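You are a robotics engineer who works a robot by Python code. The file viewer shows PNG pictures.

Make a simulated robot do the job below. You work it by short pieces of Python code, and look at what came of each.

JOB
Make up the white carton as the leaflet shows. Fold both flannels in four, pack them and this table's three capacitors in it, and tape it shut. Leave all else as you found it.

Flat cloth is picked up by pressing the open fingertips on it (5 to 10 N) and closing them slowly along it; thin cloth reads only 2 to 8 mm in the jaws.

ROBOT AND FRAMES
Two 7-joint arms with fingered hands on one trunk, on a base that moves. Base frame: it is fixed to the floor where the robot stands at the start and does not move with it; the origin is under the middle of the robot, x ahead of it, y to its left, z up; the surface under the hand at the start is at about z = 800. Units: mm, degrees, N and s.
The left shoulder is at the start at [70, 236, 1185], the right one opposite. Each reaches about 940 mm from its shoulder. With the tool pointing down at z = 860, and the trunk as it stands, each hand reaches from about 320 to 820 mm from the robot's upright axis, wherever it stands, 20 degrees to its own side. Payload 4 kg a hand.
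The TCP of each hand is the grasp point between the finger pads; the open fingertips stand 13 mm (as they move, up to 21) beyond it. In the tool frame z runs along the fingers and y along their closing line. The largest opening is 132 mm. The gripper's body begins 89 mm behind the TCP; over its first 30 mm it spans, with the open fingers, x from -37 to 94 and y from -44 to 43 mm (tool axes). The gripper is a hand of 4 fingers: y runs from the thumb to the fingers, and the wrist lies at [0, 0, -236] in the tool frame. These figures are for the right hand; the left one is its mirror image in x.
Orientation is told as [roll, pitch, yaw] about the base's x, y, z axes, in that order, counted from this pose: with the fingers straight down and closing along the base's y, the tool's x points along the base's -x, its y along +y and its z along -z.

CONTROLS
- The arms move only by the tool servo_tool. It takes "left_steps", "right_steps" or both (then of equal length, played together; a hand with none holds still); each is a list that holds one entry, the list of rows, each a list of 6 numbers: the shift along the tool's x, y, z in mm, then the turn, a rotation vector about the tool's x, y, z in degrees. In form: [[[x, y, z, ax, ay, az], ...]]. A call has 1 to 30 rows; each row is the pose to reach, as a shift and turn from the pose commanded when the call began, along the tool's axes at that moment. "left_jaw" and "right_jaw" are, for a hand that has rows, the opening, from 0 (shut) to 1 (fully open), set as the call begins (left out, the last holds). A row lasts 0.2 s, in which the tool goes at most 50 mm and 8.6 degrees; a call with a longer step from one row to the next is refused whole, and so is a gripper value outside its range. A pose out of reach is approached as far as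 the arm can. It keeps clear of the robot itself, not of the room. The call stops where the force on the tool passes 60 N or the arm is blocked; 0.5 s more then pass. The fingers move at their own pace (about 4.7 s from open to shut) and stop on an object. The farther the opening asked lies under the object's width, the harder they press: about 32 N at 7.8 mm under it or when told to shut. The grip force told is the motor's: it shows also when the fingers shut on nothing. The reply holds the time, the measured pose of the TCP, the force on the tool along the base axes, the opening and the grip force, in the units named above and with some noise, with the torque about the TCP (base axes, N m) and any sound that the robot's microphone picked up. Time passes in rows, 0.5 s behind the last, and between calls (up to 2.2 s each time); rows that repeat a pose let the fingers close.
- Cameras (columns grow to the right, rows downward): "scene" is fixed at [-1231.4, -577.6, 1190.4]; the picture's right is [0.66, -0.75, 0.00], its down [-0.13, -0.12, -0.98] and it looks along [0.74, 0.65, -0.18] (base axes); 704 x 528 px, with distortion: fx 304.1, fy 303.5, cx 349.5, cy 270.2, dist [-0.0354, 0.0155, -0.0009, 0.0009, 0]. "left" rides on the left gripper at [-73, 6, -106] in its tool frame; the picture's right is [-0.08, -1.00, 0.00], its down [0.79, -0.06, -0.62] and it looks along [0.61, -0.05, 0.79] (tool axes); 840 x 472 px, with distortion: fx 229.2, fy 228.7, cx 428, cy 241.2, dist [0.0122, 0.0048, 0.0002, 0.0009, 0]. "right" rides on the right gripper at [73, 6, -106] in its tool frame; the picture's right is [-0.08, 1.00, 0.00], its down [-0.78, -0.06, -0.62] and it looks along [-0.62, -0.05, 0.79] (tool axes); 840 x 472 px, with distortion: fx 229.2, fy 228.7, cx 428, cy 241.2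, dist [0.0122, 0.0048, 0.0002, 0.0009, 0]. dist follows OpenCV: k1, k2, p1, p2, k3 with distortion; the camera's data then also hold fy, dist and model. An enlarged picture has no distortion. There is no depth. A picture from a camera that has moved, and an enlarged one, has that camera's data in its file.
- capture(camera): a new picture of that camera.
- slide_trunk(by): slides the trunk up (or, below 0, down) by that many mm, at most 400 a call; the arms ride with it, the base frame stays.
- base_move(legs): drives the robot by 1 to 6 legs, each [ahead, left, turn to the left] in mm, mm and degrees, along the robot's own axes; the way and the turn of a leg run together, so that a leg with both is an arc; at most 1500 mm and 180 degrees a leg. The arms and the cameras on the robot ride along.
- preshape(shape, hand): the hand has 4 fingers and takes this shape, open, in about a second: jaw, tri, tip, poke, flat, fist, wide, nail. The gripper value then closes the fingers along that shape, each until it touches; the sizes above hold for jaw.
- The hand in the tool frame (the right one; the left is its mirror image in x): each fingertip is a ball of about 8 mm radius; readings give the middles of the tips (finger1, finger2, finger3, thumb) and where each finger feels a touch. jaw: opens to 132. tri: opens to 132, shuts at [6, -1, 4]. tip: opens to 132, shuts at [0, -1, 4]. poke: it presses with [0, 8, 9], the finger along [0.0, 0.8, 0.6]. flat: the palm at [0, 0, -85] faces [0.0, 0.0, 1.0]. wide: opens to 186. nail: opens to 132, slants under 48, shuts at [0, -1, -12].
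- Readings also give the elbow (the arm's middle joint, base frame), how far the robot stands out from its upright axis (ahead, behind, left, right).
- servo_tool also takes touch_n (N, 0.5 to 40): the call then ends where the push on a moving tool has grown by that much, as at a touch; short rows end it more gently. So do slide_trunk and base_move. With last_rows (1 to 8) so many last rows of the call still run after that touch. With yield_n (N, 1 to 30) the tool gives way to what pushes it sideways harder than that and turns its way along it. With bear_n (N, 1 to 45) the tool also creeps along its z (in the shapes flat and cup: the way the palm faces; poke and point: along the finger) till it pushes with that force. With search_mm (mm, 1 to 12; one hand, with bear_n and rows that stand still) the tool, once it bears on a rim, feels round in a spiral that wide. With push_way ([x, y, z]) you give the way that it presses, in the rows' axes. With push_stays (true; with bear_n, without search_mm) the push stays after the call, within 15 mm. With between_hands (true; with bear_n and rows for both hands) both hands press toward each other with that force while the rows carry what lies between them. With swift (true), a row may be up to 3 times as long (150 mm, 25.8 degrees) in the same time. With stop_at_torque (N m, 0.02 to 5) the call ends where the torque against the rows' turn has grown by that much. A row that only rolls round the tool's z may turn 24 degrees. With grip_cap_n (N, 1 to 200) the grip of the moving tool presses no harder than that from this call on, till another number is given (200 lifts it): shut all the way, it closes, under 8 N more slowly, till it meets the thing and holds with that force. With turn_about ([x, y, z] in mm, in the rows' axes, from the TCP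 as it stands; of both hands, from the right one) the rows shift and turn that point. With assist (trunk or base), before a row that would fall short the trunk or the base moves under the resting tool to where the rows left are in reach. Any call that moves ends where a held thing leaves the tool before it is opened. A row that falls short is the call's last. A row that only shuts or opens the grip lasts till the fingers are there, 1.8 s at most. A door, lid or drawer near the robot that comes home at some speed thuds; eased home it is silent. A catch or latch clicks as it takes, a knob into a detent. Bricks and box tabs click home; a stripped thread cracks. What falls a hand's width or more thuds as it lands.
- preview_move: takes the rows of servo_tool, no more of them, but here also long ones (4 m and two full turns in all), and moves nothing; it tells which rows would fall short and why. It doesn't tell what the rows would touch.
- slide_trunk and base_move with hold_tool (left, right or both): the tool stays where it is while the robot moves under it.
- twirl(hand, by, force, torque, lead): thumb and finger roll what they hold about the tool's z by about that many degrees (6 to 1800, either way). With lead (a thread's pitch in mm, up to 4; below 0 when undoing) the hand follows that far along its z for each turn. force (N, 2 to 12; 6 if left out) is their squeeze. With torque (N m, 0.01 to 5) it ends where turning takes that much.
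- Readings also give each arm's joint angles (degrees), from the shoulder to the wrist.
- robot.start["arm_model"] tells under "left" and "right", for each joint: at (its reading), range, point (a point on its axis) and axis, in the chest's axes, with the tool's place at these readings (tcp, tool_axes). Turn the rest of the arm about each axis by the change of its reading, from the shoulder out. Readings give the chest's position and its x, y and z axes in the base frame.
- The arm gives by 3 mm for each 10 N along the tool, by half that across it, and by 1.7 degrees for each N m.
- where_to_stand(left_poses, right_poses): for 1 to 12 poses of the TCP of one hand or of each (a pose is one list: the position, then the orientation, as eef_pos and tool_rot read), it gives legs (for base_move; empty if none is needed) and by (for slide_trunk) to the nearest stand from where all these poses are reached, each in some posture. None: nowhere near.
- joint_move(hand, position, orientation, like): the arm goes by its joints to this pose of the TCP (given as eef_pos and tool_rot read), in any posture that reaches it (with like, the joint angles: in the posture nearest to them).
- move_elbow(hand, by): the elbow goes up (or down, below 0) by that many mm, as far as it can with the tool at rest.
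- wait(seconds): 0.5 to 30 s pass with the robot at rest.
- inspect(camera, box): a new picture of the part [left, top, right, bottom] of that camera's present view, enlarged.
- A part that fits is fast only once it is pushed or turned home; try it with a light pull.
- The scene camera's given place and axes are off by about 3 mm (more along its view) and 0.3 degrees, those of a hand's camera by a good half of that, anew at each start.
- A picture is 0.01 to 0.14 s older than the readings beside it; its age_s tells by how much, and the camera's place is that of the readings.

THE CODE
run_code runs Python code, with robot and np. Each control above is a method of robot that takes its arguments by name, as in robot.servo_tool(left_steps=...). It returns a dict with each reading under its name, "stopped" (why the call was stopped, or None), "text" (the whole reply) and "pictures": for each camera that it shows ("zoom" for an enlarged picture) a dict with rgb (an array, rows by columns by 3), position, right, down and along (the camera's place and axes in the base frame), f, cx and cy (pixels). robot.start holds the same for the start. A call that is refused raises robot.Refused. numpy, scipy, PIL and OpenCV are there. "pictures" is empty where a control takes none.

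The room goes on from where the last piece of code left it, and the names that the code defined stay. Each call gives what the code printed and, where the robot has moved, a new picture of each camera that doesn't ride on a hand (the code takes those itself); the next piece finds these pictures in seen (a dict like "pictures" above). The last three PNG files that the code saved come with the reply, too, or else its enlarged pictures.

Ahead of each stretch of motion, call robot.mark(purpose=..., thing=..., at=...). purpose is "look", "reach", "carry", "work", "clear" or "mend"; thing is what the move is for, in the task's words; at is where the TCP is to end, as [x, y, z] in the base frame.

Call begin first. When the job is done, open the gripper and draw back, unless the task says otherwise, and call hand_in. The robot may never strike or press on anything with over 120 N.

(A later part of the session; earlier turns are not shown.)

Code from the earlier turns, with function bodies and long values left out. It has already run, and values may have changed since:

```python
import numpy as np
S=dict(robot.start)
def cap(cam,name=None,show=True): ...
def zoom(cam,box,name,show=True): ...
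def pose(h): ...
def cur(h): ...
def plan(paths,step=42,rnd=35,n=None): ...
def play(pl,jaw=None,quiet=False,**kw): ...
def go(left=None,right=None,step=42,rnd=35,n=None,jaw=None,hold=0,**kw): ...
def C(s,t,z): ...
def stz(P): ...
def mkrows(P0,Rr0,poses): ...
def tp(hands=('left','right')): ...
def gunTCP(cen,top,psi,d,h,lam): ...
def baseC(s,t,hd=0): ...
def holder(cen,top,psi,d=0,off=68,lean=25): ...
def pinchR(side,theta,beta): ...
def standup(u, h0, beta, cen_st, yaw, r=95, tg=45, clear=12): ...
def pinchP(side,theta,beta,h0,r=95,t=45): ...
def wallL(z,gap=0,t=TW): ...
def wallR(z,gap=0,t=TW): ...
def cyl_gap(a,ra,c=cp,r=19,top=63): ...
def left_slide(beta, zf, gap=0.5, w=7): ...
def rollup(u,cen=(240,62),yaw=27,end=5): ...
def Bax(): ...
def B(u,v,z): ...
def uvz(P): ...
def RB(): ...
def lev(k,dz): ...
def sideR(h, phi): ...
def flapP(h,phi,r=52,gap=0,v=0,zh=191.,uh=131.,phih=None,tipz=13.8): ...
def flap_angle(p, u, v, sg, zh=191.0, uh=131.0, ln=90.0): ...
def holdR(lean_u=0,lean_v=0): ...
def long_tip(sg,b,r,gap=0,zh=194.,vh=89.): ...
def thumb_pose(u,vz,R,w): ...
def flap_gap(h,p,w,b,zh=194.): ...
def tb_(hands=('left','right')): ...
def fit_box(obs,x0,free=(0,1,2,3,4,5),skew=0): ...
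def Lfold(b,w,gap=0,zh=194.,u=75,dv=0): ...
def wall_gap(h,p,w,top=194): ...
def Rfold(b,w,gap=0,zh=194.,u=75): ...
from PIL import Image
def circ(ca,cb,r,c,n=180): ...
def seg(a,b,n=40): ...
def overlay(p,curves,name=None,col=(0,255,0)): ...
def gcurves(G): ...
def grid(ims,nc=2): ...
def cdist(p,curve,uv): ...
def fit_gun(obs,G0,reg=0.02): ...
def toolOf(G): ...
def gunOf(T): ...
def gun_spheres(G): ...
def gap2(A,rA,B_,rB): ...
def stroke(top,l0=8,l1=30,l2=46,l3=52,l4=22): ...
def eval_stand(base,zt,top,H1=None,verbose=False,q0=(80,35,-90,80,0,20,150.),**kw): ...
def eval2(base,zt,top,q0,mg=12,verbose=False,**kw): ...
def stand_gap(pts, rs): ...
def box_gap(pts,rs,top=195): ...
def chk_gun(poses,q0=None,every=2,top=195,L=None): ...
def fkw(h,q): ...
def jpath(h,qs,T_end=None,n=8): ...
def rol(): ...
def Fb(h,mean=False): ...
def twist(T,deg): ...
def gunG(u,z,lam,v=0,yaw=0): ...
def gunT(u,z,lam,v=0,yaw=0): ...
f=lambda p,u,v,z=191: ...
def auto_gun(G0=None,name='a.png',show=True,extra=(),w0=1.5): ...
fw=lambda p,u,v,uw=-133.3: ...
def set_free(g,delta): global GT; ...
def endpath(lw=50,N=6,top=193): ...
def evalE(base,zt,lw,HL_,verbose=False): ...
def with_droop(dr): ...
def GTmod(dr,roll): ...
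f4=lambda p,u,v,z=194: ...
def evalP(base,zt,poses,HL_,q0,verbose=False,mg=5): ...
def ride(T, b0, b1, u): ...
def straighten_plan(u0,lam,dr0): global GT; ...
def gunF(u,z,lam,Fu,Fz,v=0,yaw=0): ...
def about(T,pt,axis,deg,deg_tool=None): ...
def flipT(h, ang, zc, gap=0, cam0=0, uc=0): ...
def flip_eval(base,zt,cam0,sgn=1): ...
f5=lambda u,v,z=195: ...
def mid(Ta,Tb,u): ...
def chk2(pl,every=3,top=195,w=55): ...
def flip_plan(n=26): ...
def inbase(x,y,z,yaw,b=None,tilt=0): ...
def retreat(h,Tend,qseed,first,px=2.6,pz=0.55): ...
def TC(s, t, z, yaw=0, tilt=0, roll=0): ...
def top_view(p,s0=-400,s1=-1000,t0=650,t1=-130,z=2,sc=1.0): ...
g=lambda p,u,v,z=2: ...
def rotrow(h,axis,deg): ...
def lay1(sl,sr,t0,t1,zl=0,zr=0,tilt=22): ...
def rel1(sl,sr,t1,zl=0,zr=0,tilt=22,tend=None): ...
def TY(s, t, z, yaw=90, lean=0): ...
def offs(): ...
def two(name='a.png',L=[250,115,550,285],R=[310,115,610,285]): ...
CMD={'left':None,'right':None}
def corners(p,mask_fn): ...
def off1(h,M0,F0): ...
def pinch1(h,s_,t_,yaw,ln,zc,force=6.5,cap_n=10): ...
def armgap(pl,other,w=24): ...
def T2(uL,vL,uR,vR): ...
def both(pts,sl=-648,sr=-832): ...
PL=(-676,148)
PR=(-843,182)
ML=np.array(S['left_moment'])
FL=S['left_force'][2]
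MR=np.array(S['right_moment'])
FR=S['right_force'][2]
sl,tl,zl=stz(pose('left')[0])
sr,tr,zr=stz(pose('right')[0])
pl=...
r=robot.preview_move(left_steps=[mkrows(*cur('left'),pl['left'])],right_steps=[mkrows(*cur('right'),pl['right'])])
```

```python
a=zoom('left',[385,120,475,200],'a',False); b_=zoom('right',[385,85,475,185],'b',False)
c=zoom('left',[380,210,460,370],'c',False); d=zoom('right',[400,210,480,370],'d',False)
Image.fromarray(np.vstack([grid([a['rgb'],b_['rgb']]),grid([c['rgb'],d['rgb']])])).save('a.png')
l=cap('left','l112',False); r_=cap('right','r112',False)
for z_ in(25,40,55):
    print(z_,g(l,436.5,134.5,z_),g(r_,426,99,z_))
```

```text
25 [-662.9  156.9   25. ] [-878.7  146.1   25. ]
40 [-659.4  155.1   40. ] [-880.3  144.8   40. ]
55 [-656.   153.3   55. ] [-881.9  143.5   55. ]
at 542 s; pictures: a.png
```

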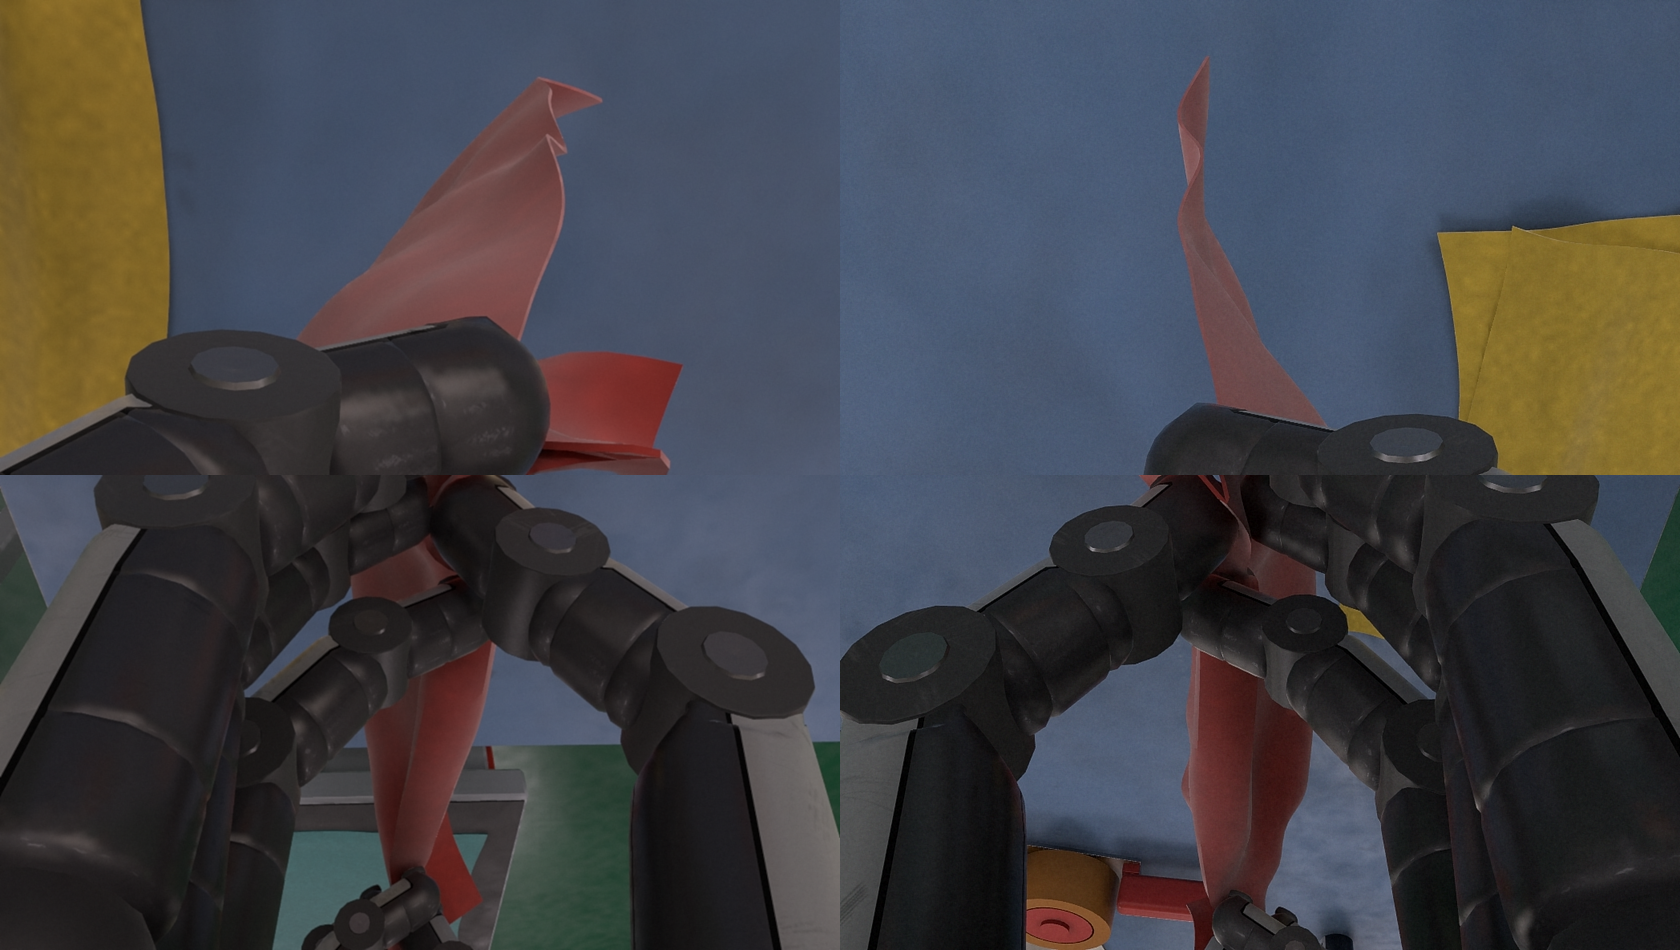

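```python
robot.mark(purpose='mend',thing='red flannel',at=C(-661,325,40).round().tolist())
pts=[(124,220,5),(175,192,10),(245,125,18),(305,62,27),(326,40,30)]
pl=plan(both(pts,-660,-841),step=30,rnd=20); print(len(pl['left']))
r=robot.preview_move(left_steps=[mkrows(*cur('left'),pl['left'])],right_steps=[mkrows(*cur('right'),pl['right'])]); print(r['text'].split('\n')[0])
if r['text'].startswith('every'):
    play(pl)
    l=cap('left','l113',False); r_=cap('right','r113',False)
    two('a.png',L=[100,60,540,360],R=[320,60,760,360])
    a2=top_view(l,-570,-930,420,60,2,2.0); b2=top_view(r_,-570,-930,420,60,2,2.0)
    Image.fromarray(grid([a2,b2])).save('tv.png')
```

```text
12
every row is in reach
t 545.4 stopped=None base=[53.1, -925.7, -7.4] chestz=1129.7
 L P[796.9, -962.2, 835.5] rpy[-29.7, -0.2, 82.8] F[0.0, 0.0, 0.3] M[-0.04, 0.02, 0.01] w0.0 g12.3 q[108, 7, -127, 73, -50, -2, -20]
 R P[773.9, -1142.4, 836.1] rpy[-29.8, 0.1, 82.9] F[0.2, 0.0, 0.4] M[0.02, 0.06, -0.01] w0.0 g12.0 q[107, 17, -124, 78, -50, -5, -27]
  >> left joints allow a turn about the tool's z of: [160.0, -360.0] | right joints allow a turn about the tool's z of: [240.0, -160.0]
at 546 s; pictures: scene, a.png, tv.png
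```

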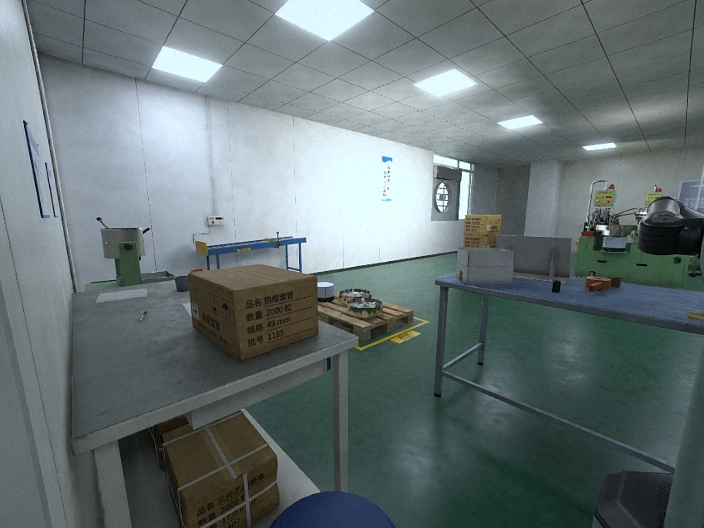

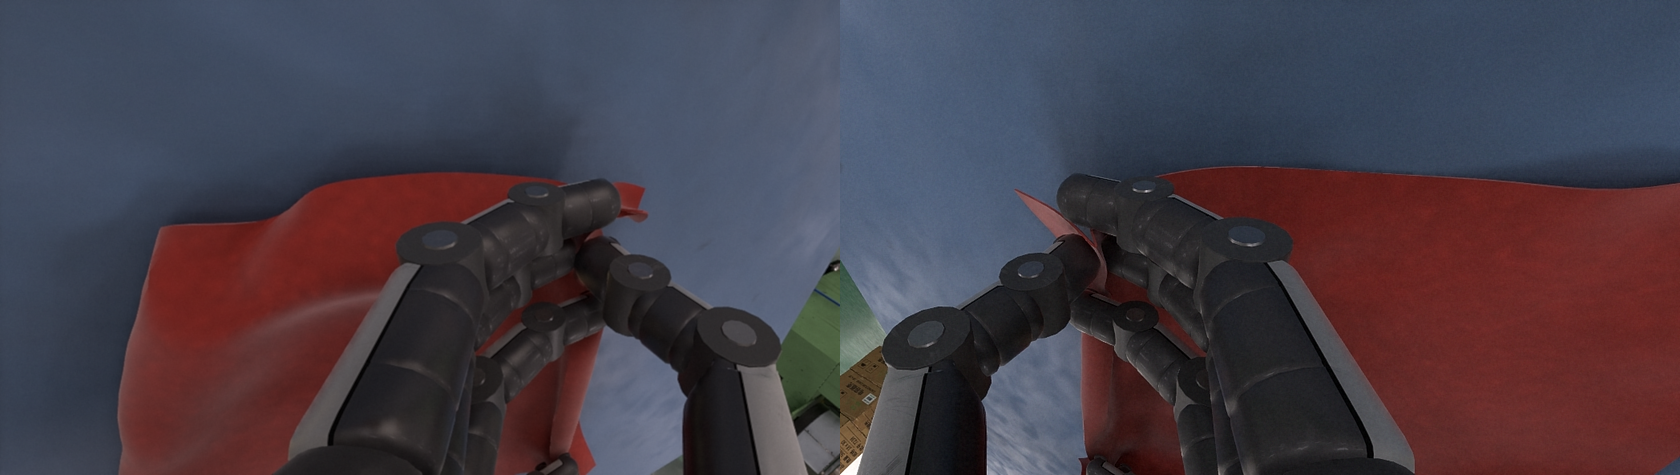

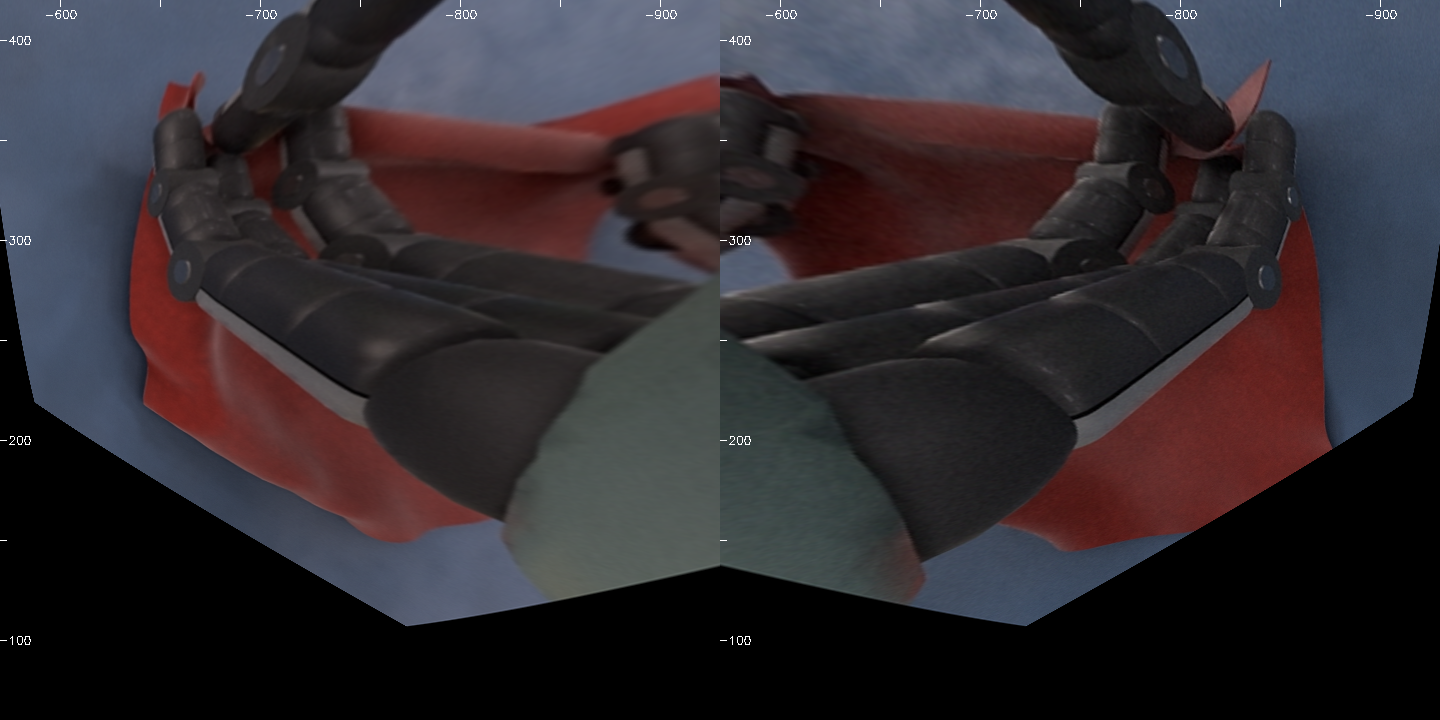

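```python
def both2(pts,sl=-660,sr=-841): 
    return {'left':[TY(sl,t_,z_,90+dy,ln) for t_,z_,ln,dy in pts],'right':[TY(sr,t_,z_,90-dy*0.6,ln) for t_,z_,ln,dy in pts]}
pts=[(262,150,20,4),(130,245,6,10),(15,248,0,15)]
pl=plan(both2(pts,-655,-836),step=40,rnd=50); print(len(pl['left']))
r=robot.preview_move(left_steps=[mkrows(*cur('left'),pl['left'])],right_steps=[mkrows(*cur('right'),pl['right'])]); print(r['text'].split('\n')[0])
if r['text'].startswith('every'):
    robot.mark(purpose='mend',thing='red flannel',at=C(-655,15,248).round().tolist())
    play(pl)
    l=cap('left','l114',False); r_=cap('right','r114',False)
    two('a.png',L=[280,60,560,360],R=[300,60,580,360])
```

```text
12
every row is in reach
t 548.6 stopped=None base=[53.1, -925.7, -7.4] chestz=1129.4
 L P[489.3, -919.4, 1044.7] rpy[0.2, -0.3, 97.9] F[0.0, -0.4, 0.0] M[0.03, -0.01, 0.01] w0.0 g11.8 q[142, 20, -112, 112, -69, 44, 16]
 R P[466.1, -1098.3, 1044.8] rpy[0.0, 0.2, 73.8] F[0.2, 0.2, 0.1] M[0.0, 0.03, 0.0] w0.0 g12.5 q[144, 27, -115, 116, -72, 44, 4]
  >> left joints allow a turn about the tool's z of: [200.0, -160.0] | right joints allow a turn about the tool's z of: [170.0, -180.0]
at 550 s; pictures: scene, a.png
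```

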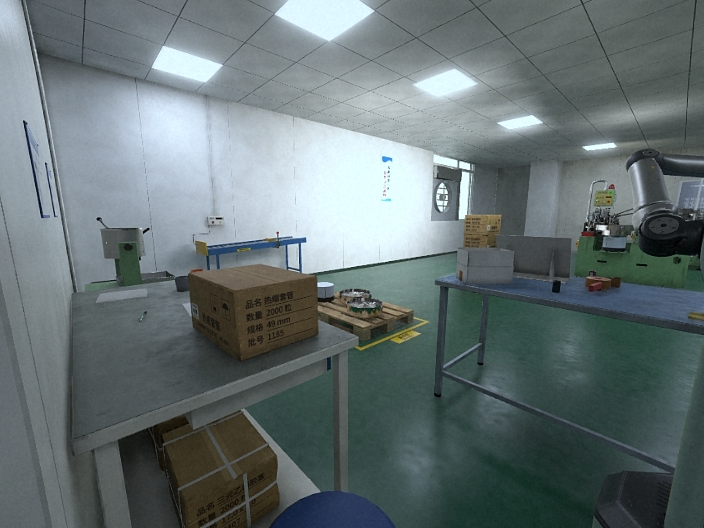

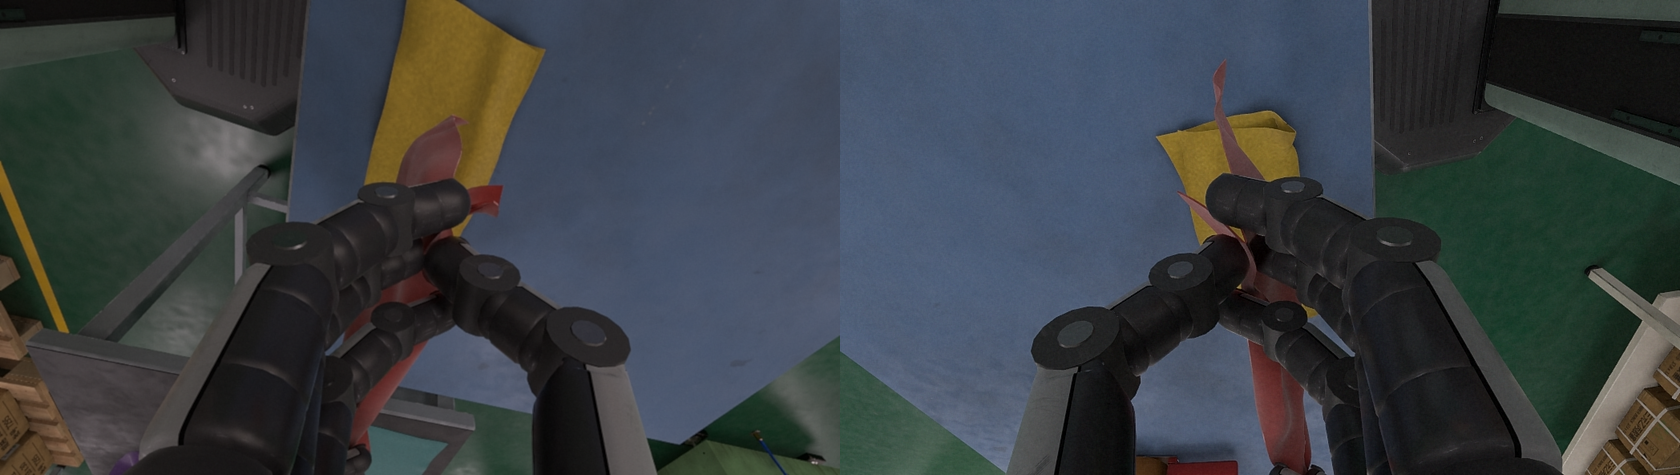

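```python
a=zoom('left',[370,120,470,200],'a',False); b_=zoom('right',[385,85,475,185],'b',False)
Image.fromarray(grid([a['rgb'],b_['rgb']])).save('a.png')
```

```text
at 550 s; pictures: a.png
```

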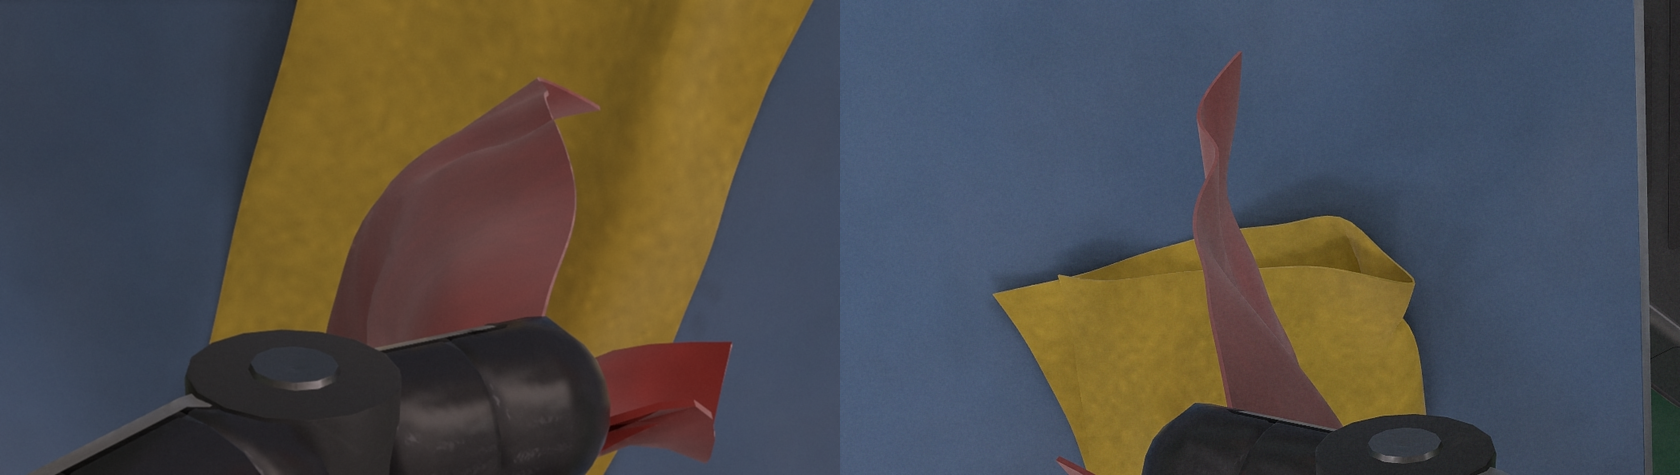

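```python
pts=[(-12,218,0,15),(15,198,3,15),(60,178,7,14),(100,158,10,12)]
pl=plan(both2(pts,-655,-836),step=24,rnd=15); print(len(pl['left']))
r=robot.preview_move(left_steps=[mkrows(*cur('left'),pl['left'])],right_steps=[mkrows(*cur('right'),pl['right'])]); print(r['text'].split('\n')[0])
if r['text'].startswith('every'):
    robot.mark(purpose='mend',thing='red flannel',at=C(-655,100,158).round().tolist())
    play(pl)
    two('a.png',L=[240,80,500,280],R=[360,60,620,280])
```

```text
9
every row is in reach
t 552.2 stopped=None base=[53.1, -925.7, -7.4] chestz=1129.8
 L P[573.3, -929.6, 954.7] rpy[-9.6, -0.2, 94.7] F[-0.2, -0.1, 0.1] M[-0.01, -0.03, 0.02] w0.0 g12.3 q[133, 15, -120, 108, -64, 24, 12]
 R P[551.3, -1109.0, 954.3] rpy[-10.1, 0.0, 75.5] F[0.1, 0.1, 0.1] M[0.0, 0.04, 0.0] w0.0 g11.8 q[133, 24, -121, 113, -65, 21, 2]
  >> left joints allow a turn about the tool's z of: [190.0, -160.0] | right joints allow a turn about the tool's z of: [170.0, -180.0]
at 552 s; pictures: scene, a.png
```

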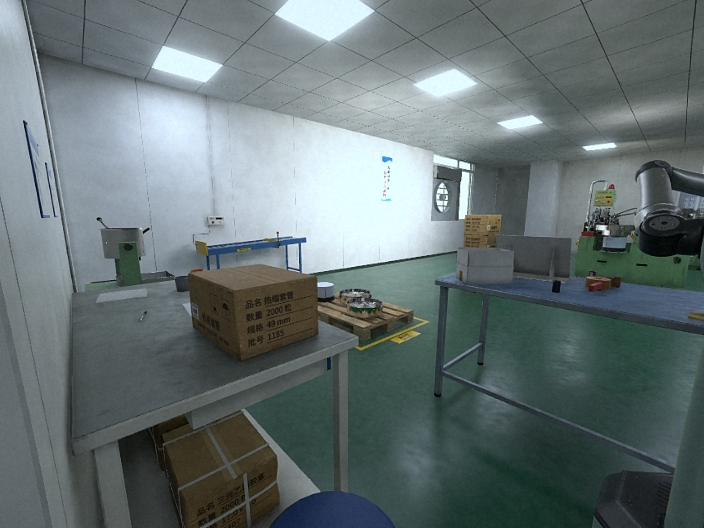

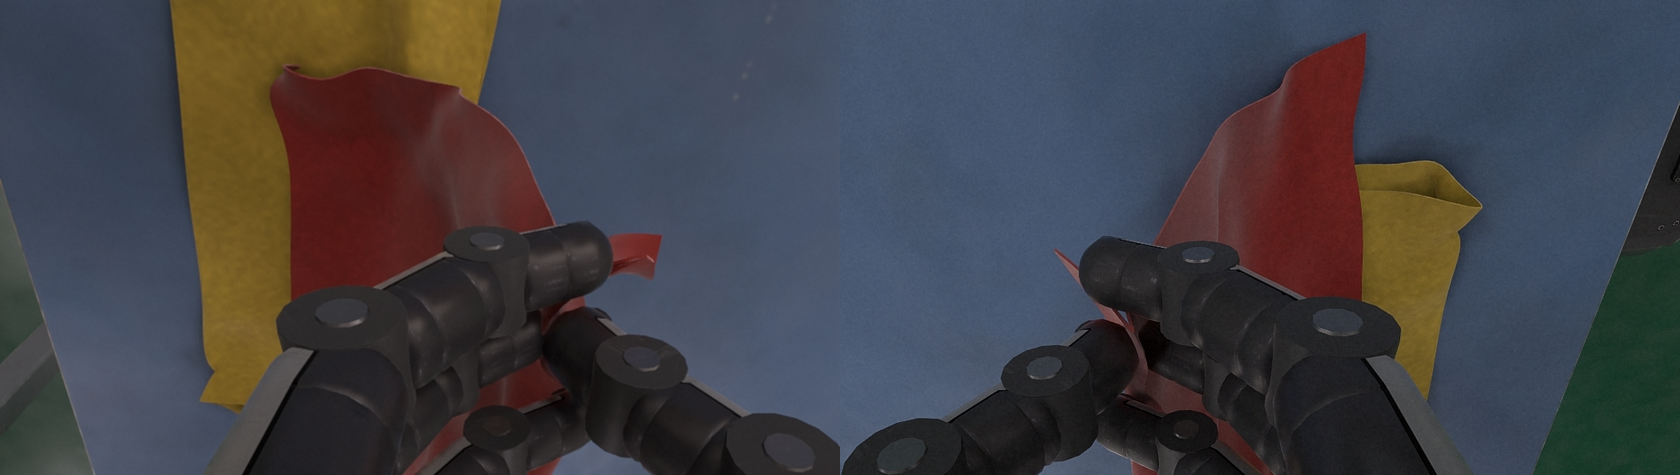

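```python
pts=[(190,130,17,8),(285,72,27,3),(330,42,32,0)]
pl=plan(both2(pts,-655,-837),step=34,rnd=20)
pl2=plan(both2([(330,42,32,0)],-655,-837),n=1)
for h,s_ in(('left',-655),('right',-837)):
    pl[h]+= [TY(s_,328,33,90,32),TY(s_,321,25,90,31),TY(s_,313,20 if h=='left' else 21.5,90,30)]
r=robot.preview_move(left_steps=[mkrows(*cur('left'),pl['left'])],right_steps=[mkrows(*cur('right'),pl['right'])]); print(r['text'].split('\n')[0])
if r['text'].startswith('every'):
    robot.mark(purpose='mend',thing='red flannel',at=C(-655,313,20).round().tolist())
    play(pl)
    l=cap('left','l115',False); r_=cap('right','r115',False)
    two('a.png',L=[40,60,540,400],R=[320,60,820,400])
    a2=top_view(l,-570,-930,420,60,2,2.0); b2=top_view(r_,-570,-930,420,60,2,2.0)
    Image.fromarray(grid([a2,b2])).save('tv.png')
```

```text
every row is in reach
t 555.4 stopped=None base=[53.1, -925.7, -7.4] chestz=1130.1
 L P[784.7, -955.5, 816.7] rpy[-29.8, 0.1, 82.8] F[0.5, -0.5, 3.2] M[-0.02, 0.05, 0.02] w0.0 g12.1 q[105, 10, -124, 76, -52, -6, -21]
 R P[762.1, -1137.6, 818.9] rpy[-30.3, -0.1, 83.0] F[0.3, 0.4, 2.2] M[0.03, 0.06, 0.0] w0.0 g12.1 q[106, 18, -125, 81, -49, -8, -25]
  >> left joints allow a turn about the tool's z of: [160.0, -360.0] | right joints allow a turn about the tool's z of: [230.0, -160.0]
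at 555 s; pictures: scene, a.png, tv.png
```

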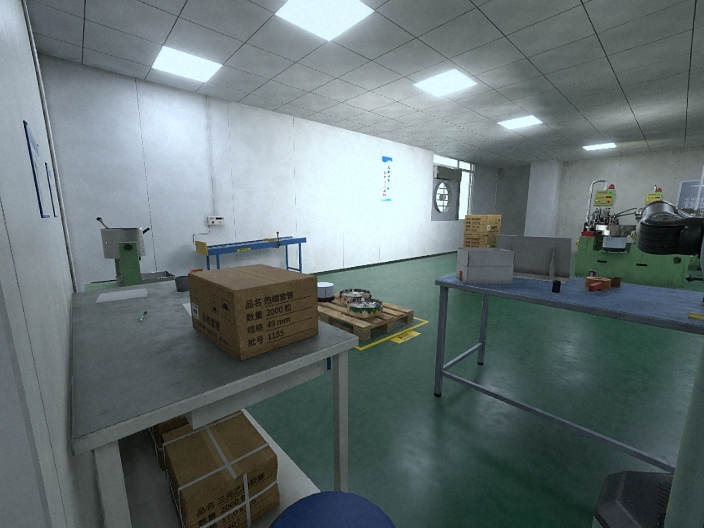

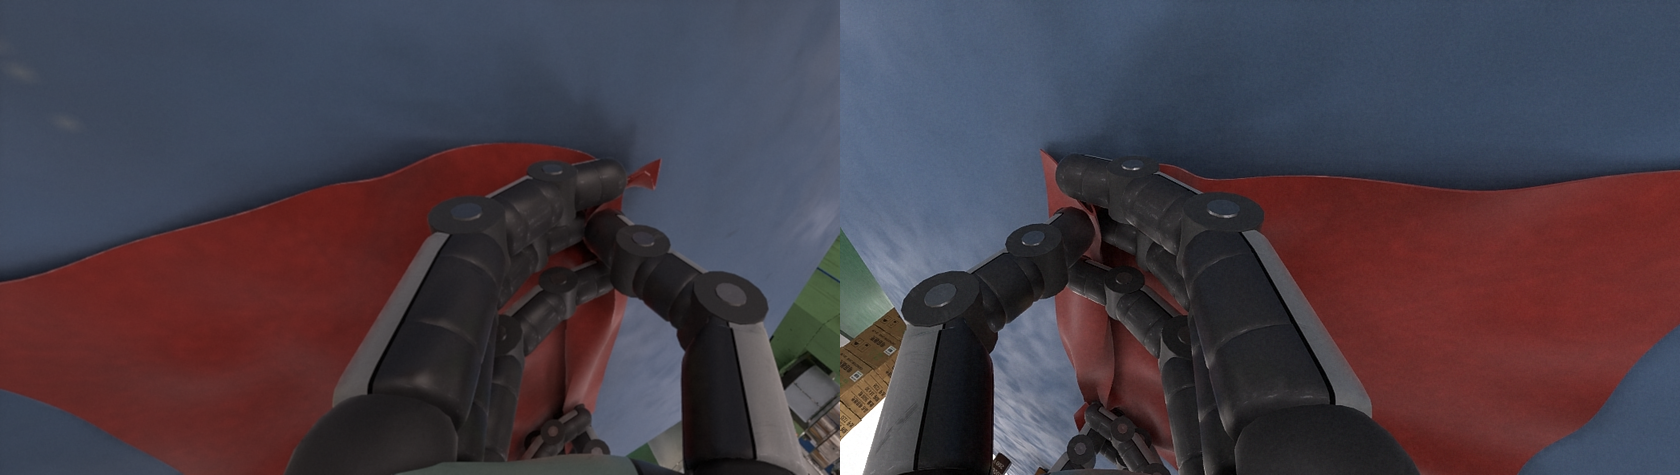

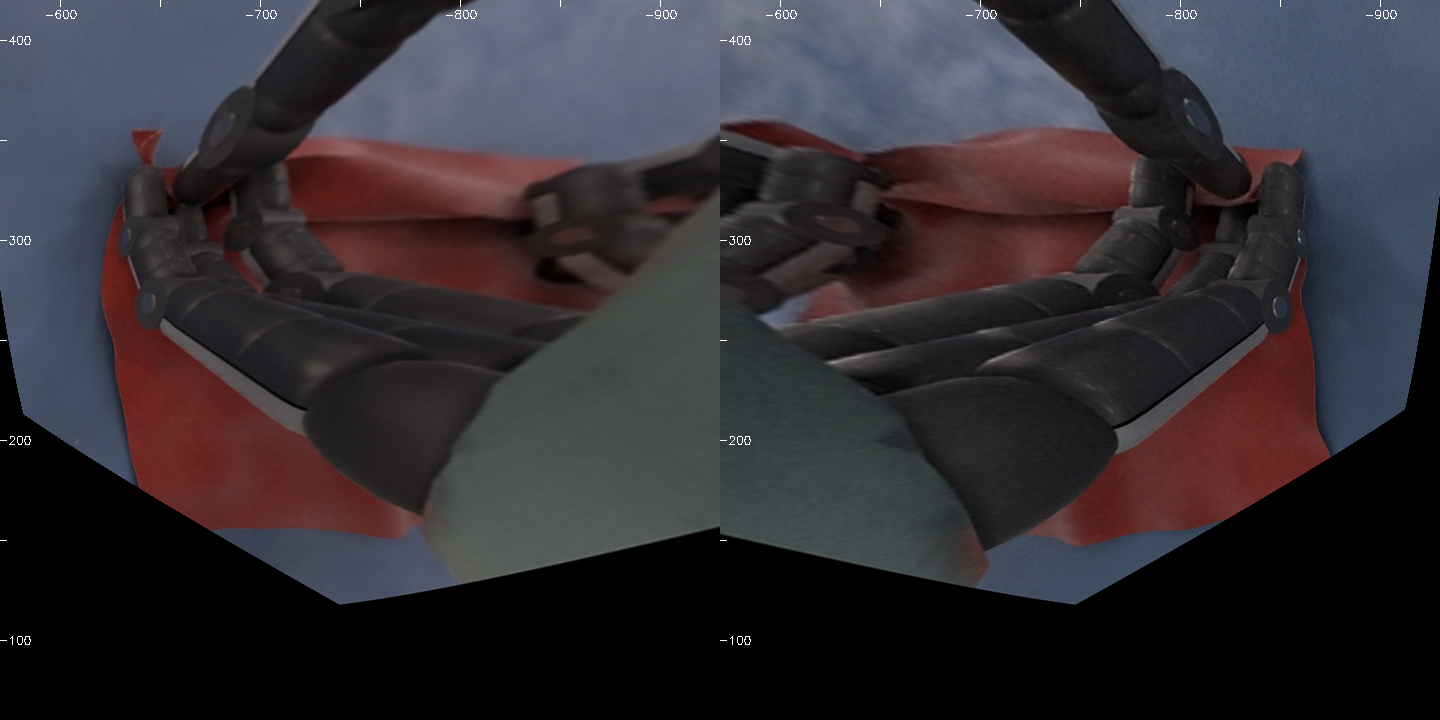

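```python
robot.mark(purpose='mend',thing='red flannel',at=C(-655,280,15).round().tolist())
pl=plan({'left':[TY(-655,292,20,90,15),TY(-654,266,18.5,90,-0.6)],'right':[TY(-837,292,22,90,15),TY(-838,266,20.5,90,-1)]},n=8); play(pl,quiet=True)
ML=np.array(S['left_moment']); FL=S['left_force'][2]; MR=np.array(S['right_moment']); FR=S['right_force'][2]; print(FL,FR)
play({'left':[TY(-654,266,16,90,-0.6)]*3,'right':[TY(-838,266,18,90,-1)]*3},bear_n=4); print(off1('left',ML,FL),off1('right',MR,FR)); tp()
two('a.png',L=[300,120,560,360],R=[320,120,580,360])
```

```text
1.7 1.5
t 558.3 stopped=None base=[53.1, -925.7, -7.4] chestz=1129.8
 L P[738.7, -949.3, 815.3] rpy[0.9, -0.1, 82.9] F[-0.1, -0.7, 6.8] M[0.06, 0.03, 0.01] w0.0 g12.3 q[101, -6, -131, 41, -69, 39, -40]
 R P[716.0, -1131.7, 817.8] rpy[0.6, 0.1, 83.0] F[-0.1, 0.7, 3.2] M[0.02, 0.01, 0.0] w0.0 g12.1 q[103, 3, -129, 49, -68, 35, -42]
  >> left_mean force: [0.23, -0.81, 5.89] | right_mean force: [0.17, 1.12, 5.24] | left joints allow a turn about the tool's z of: [150.0, -230.0] | right joints allow a turn about the tool's z of: [230.0, -140.0]
(-10.212122690876294, -2.679714530455235) (-19.665358306557053, -15.364861449174656)
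  left [-654.   265.9   16.8] [[-630.5, 268.7, 13.0], [-654.2, 256.7, 10.6], [-676.7, 272.4, 14.8], [-653.5, 271.7, 13.2]]
  right [-837.8  266.4   19.3] [[-860.4, 268.1, 16.1], [-838.2, 255.9, 13.3], [-814.4, 271.2, 17.6], [-837.9, 271.8, 16.6]]
at 558 s; pictures: scene, a.png
```

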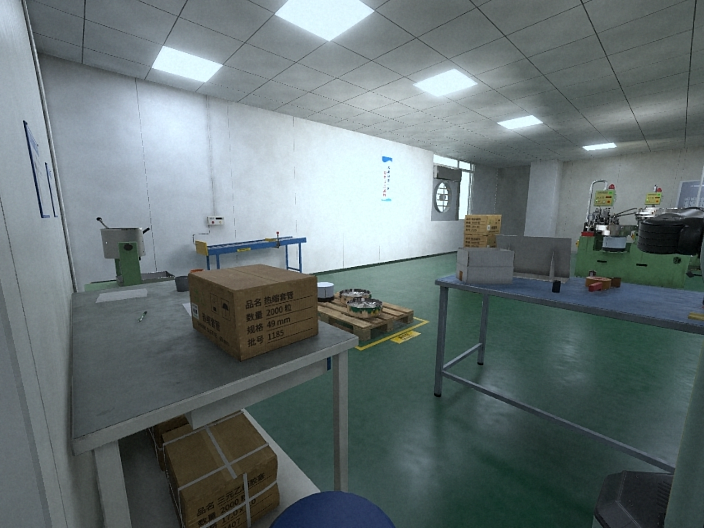

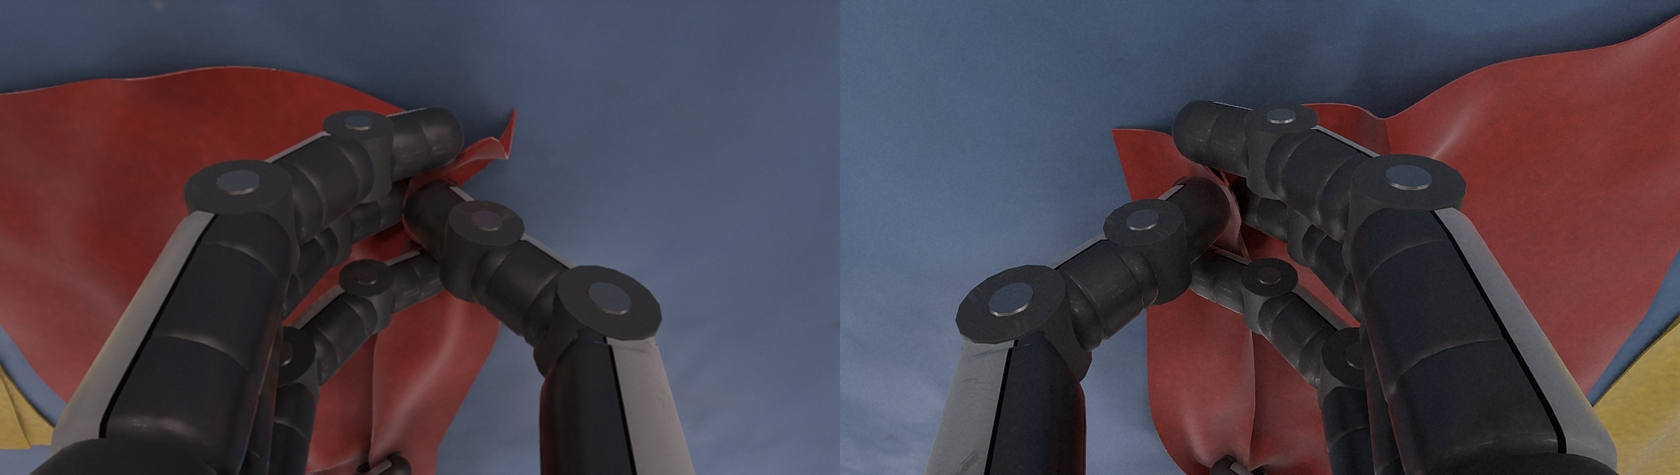

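```python
tt=[269,273,276,279,281,282,282,282]
play({'left':[TY(-653,t_,16,90,-0.7) for t_ in tt],'right':[TY(-839,t_,18,90,-1.1) for t_ in tt]},jaw={'left':42/132,'right':42/132},bear_n=4); print(off1('left',ML,FL-1.7),off1('right',MR,FR-1.5)); tp()
two('a.png',L=[260,100,600,360],R=[280,100,620,360])
```

```text
t 560.4 stopped=None base=[53.1, -925.7, -7.4] chestz=1129.9
 L P[755.1, -950.5, 813.5] rpy[0.9, -0.1, 82.8] F[-0.3, 0.1, 3.6] M[0.0, 0.0, 0.01] w29.6 g1.9 q[99, -11, -141, 30, -67, 49, -42]
 R P[732.1, -1135.2, 815.6] rpy[1.4, 0.0, 82.5] F[-0.5, 0.1, 4.5] M[-0.01, -0.04, 0.0] w29.2 g1.9 q[101, -3, -136, 37, -68, 44, -46]
  >> left_mean force: [-0.41, 0.07, 2.43] | right_mean force: [-0.35, 0.17, 3.51] | left joints allow a turn about the tool's z of: [140.0, -10.0] | right joints allow a turn about the tool's z of: [70.0, -140.0]
(-4.118969977816588, 11.719774573035778) (4.405106244227986, -0.5801164098668956)
  left [-653.1  282.3   15. ] [[-630.1, 263.6, 10.7], [-653.1, 256.2, 10.9], [-676.1, 257.5, 10.9], [-652.6, 302.0, 12.5]]
  right [-839.2  282.8   17.1] [[-861.5, 262.9, 12.6], [-838.9, 260.4, 12.6], [-815.4, 259.6, 13.3], [-839.7, 302.7, 14.3]]
at 560 s; pictures: scene, a.png
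```

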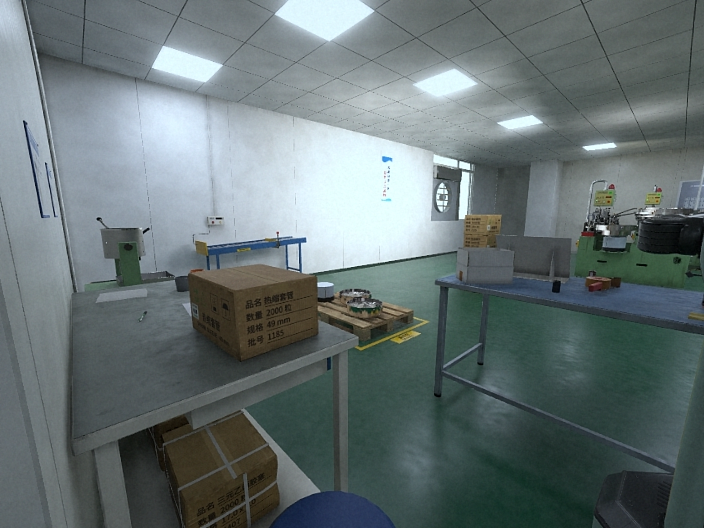

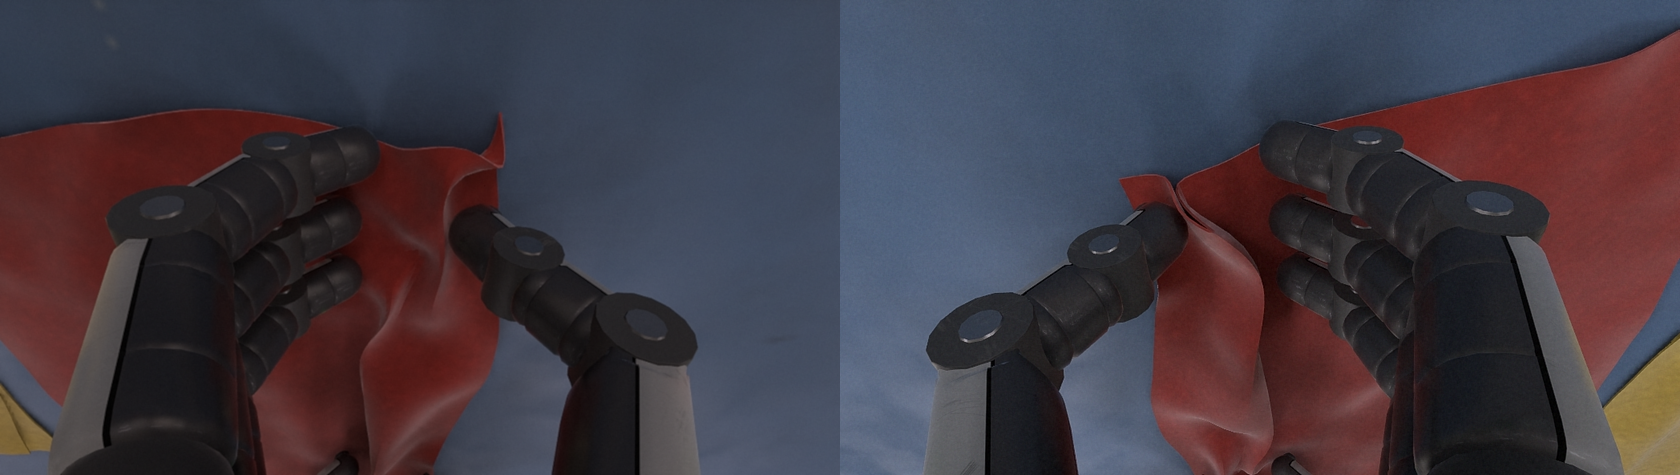

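```python
play({'left':[TY(-653,281,15,90,-0.9)]*8,'right':[TY(-839,281,17,90,-1.2)]*8},jaw={'left':74/132,'right':74/132},bear_n=4); print(off1('left',ML,FL-1.7),off1('right',MR,FR-1.5)); tp()
two('a.png',L=[220,100,620,360],R=[260,100,660,360])
```

```text
t 562.5 stopped=None base=[53.1, -925.7, -7.4] chestz=1129.8
 L P[754.0, -950.3, 813.2] rpy[0.6, 0.1, 82.8] F[0.3, -0.1, 2.9] M[0.05, 0.06, 0.02] w74.4 g0.1 q[99, -10, -138, 32, -67, 46, -42]
 R P[731.9, -1134.3, 816.0] rpy[0.7, 0.0, 82.9] F[0.6, 0.0, 5.9] M[-0.03, -0.19, -0.01] w62.0 g1.5 q[101, -2, -134, 40, -68, 41, -45]
  >> left_mean force: [-0.07, -0.26, 4.16] | right_mean force: [0.11, -0.07, 4.46] | left joints allow a turn about the tool's z of: [140.0, -10.0] | right joints allow a turn about the tool's z of: [120.0, -140.0]
(-27.799339975553128, 0.03638327975728661) (29.009438070360968, -0.19756140477524772)
  left [-653.   281.2   14.7] [[-630.6, 235.2, 10.1], [-652.9, 234.1, 9.6], [-675.9, 234.4, 10.2], [-652.8, 327.9, 11.3]]
  right [-838.4  282.5   17.5] [[-861.2, 244.0, 12.9], [-838.7, 244.6, 13.1], [-815.2, 243.6, 12.1], [-838.5, 323.7, 13.4]]
at 563 s; pictures: scene, a.png
```

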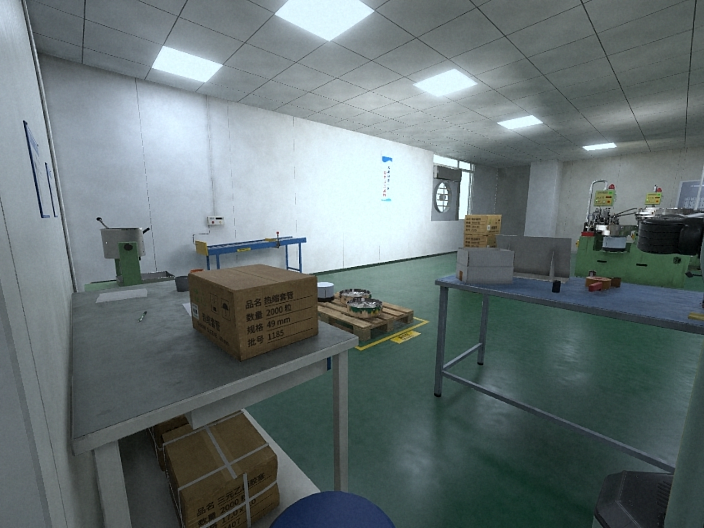

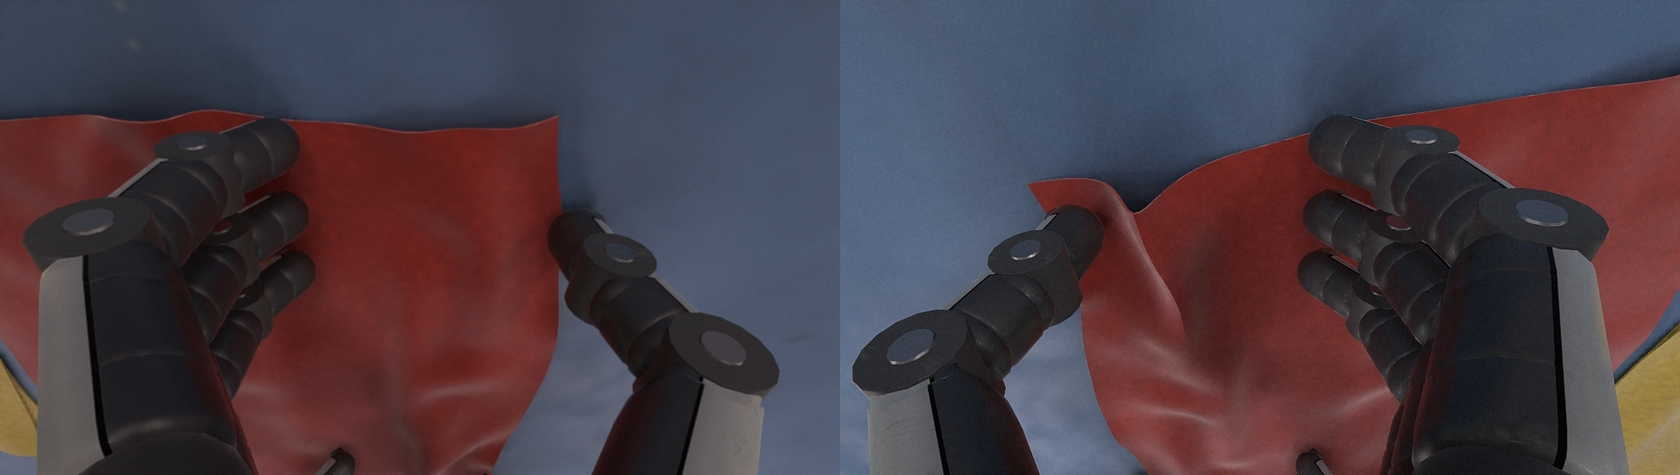

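```python
robot.mark(purpose='reach',thing='red flannel',at=C(-655,205,80).round().tolist())
play({'left':[TY(-653,279,22,90,-0.6),TY(-653,274,36,90,-0.6)],'right':[TY(-839,279,24,90,-1),TY(-839,274,38,90,-1)]},jaw={'left':79/132,'right':78/132},quiet=True)
go(left=[TY(-652,250,62,90,0),TY(-650,210,85,90,0)],right=[TY(-842,250,62,90,0),TY(-846,210,85,90,0)],step=22,jaw={'left':24/132,'right':24/132})
l=cap('left','l116',False); r_=cap('right','r116',False)
two('a.png',L=[200,80,660,360],R=[200,80,660,360])
a2=top_view(l,-570,-930,400,40,2,2.0); b2=top_view(r_,-570,-930,400,40,2,2.0)
Image.fromarray(grid([a2,b2])).save('tv.png')
```

```text
t 566.4 stopped=None base=[53.1, -925.7, -7.4] chestz=1129.8
 L P[682.4, -937.5, 882.6] rpy[0.0, -0.1, 82.4] F[-0.1, -0.3, 0.0] M[0.05, -0.02, 0.02] w24.0 g0.1 q[112, 7, -120, 70, -72, 30, -28]
 R P[656.6, -1133.8, 880.9] rpy[0.6, 0.0, 82.8] F[0.1, 0.0, 0.3] M[0.0, 0.03, 0.0] w24.4 g0.0 q[112, 15, -120, 74, -74, 28, -33]
  >> left joints allow a turn about the tool's z of: [160.0, -200.0] | right joints allow a turn about the tool's z of: [210.0, -150.0]
at 566 s; pictures: scene, a.png, tv.png
```

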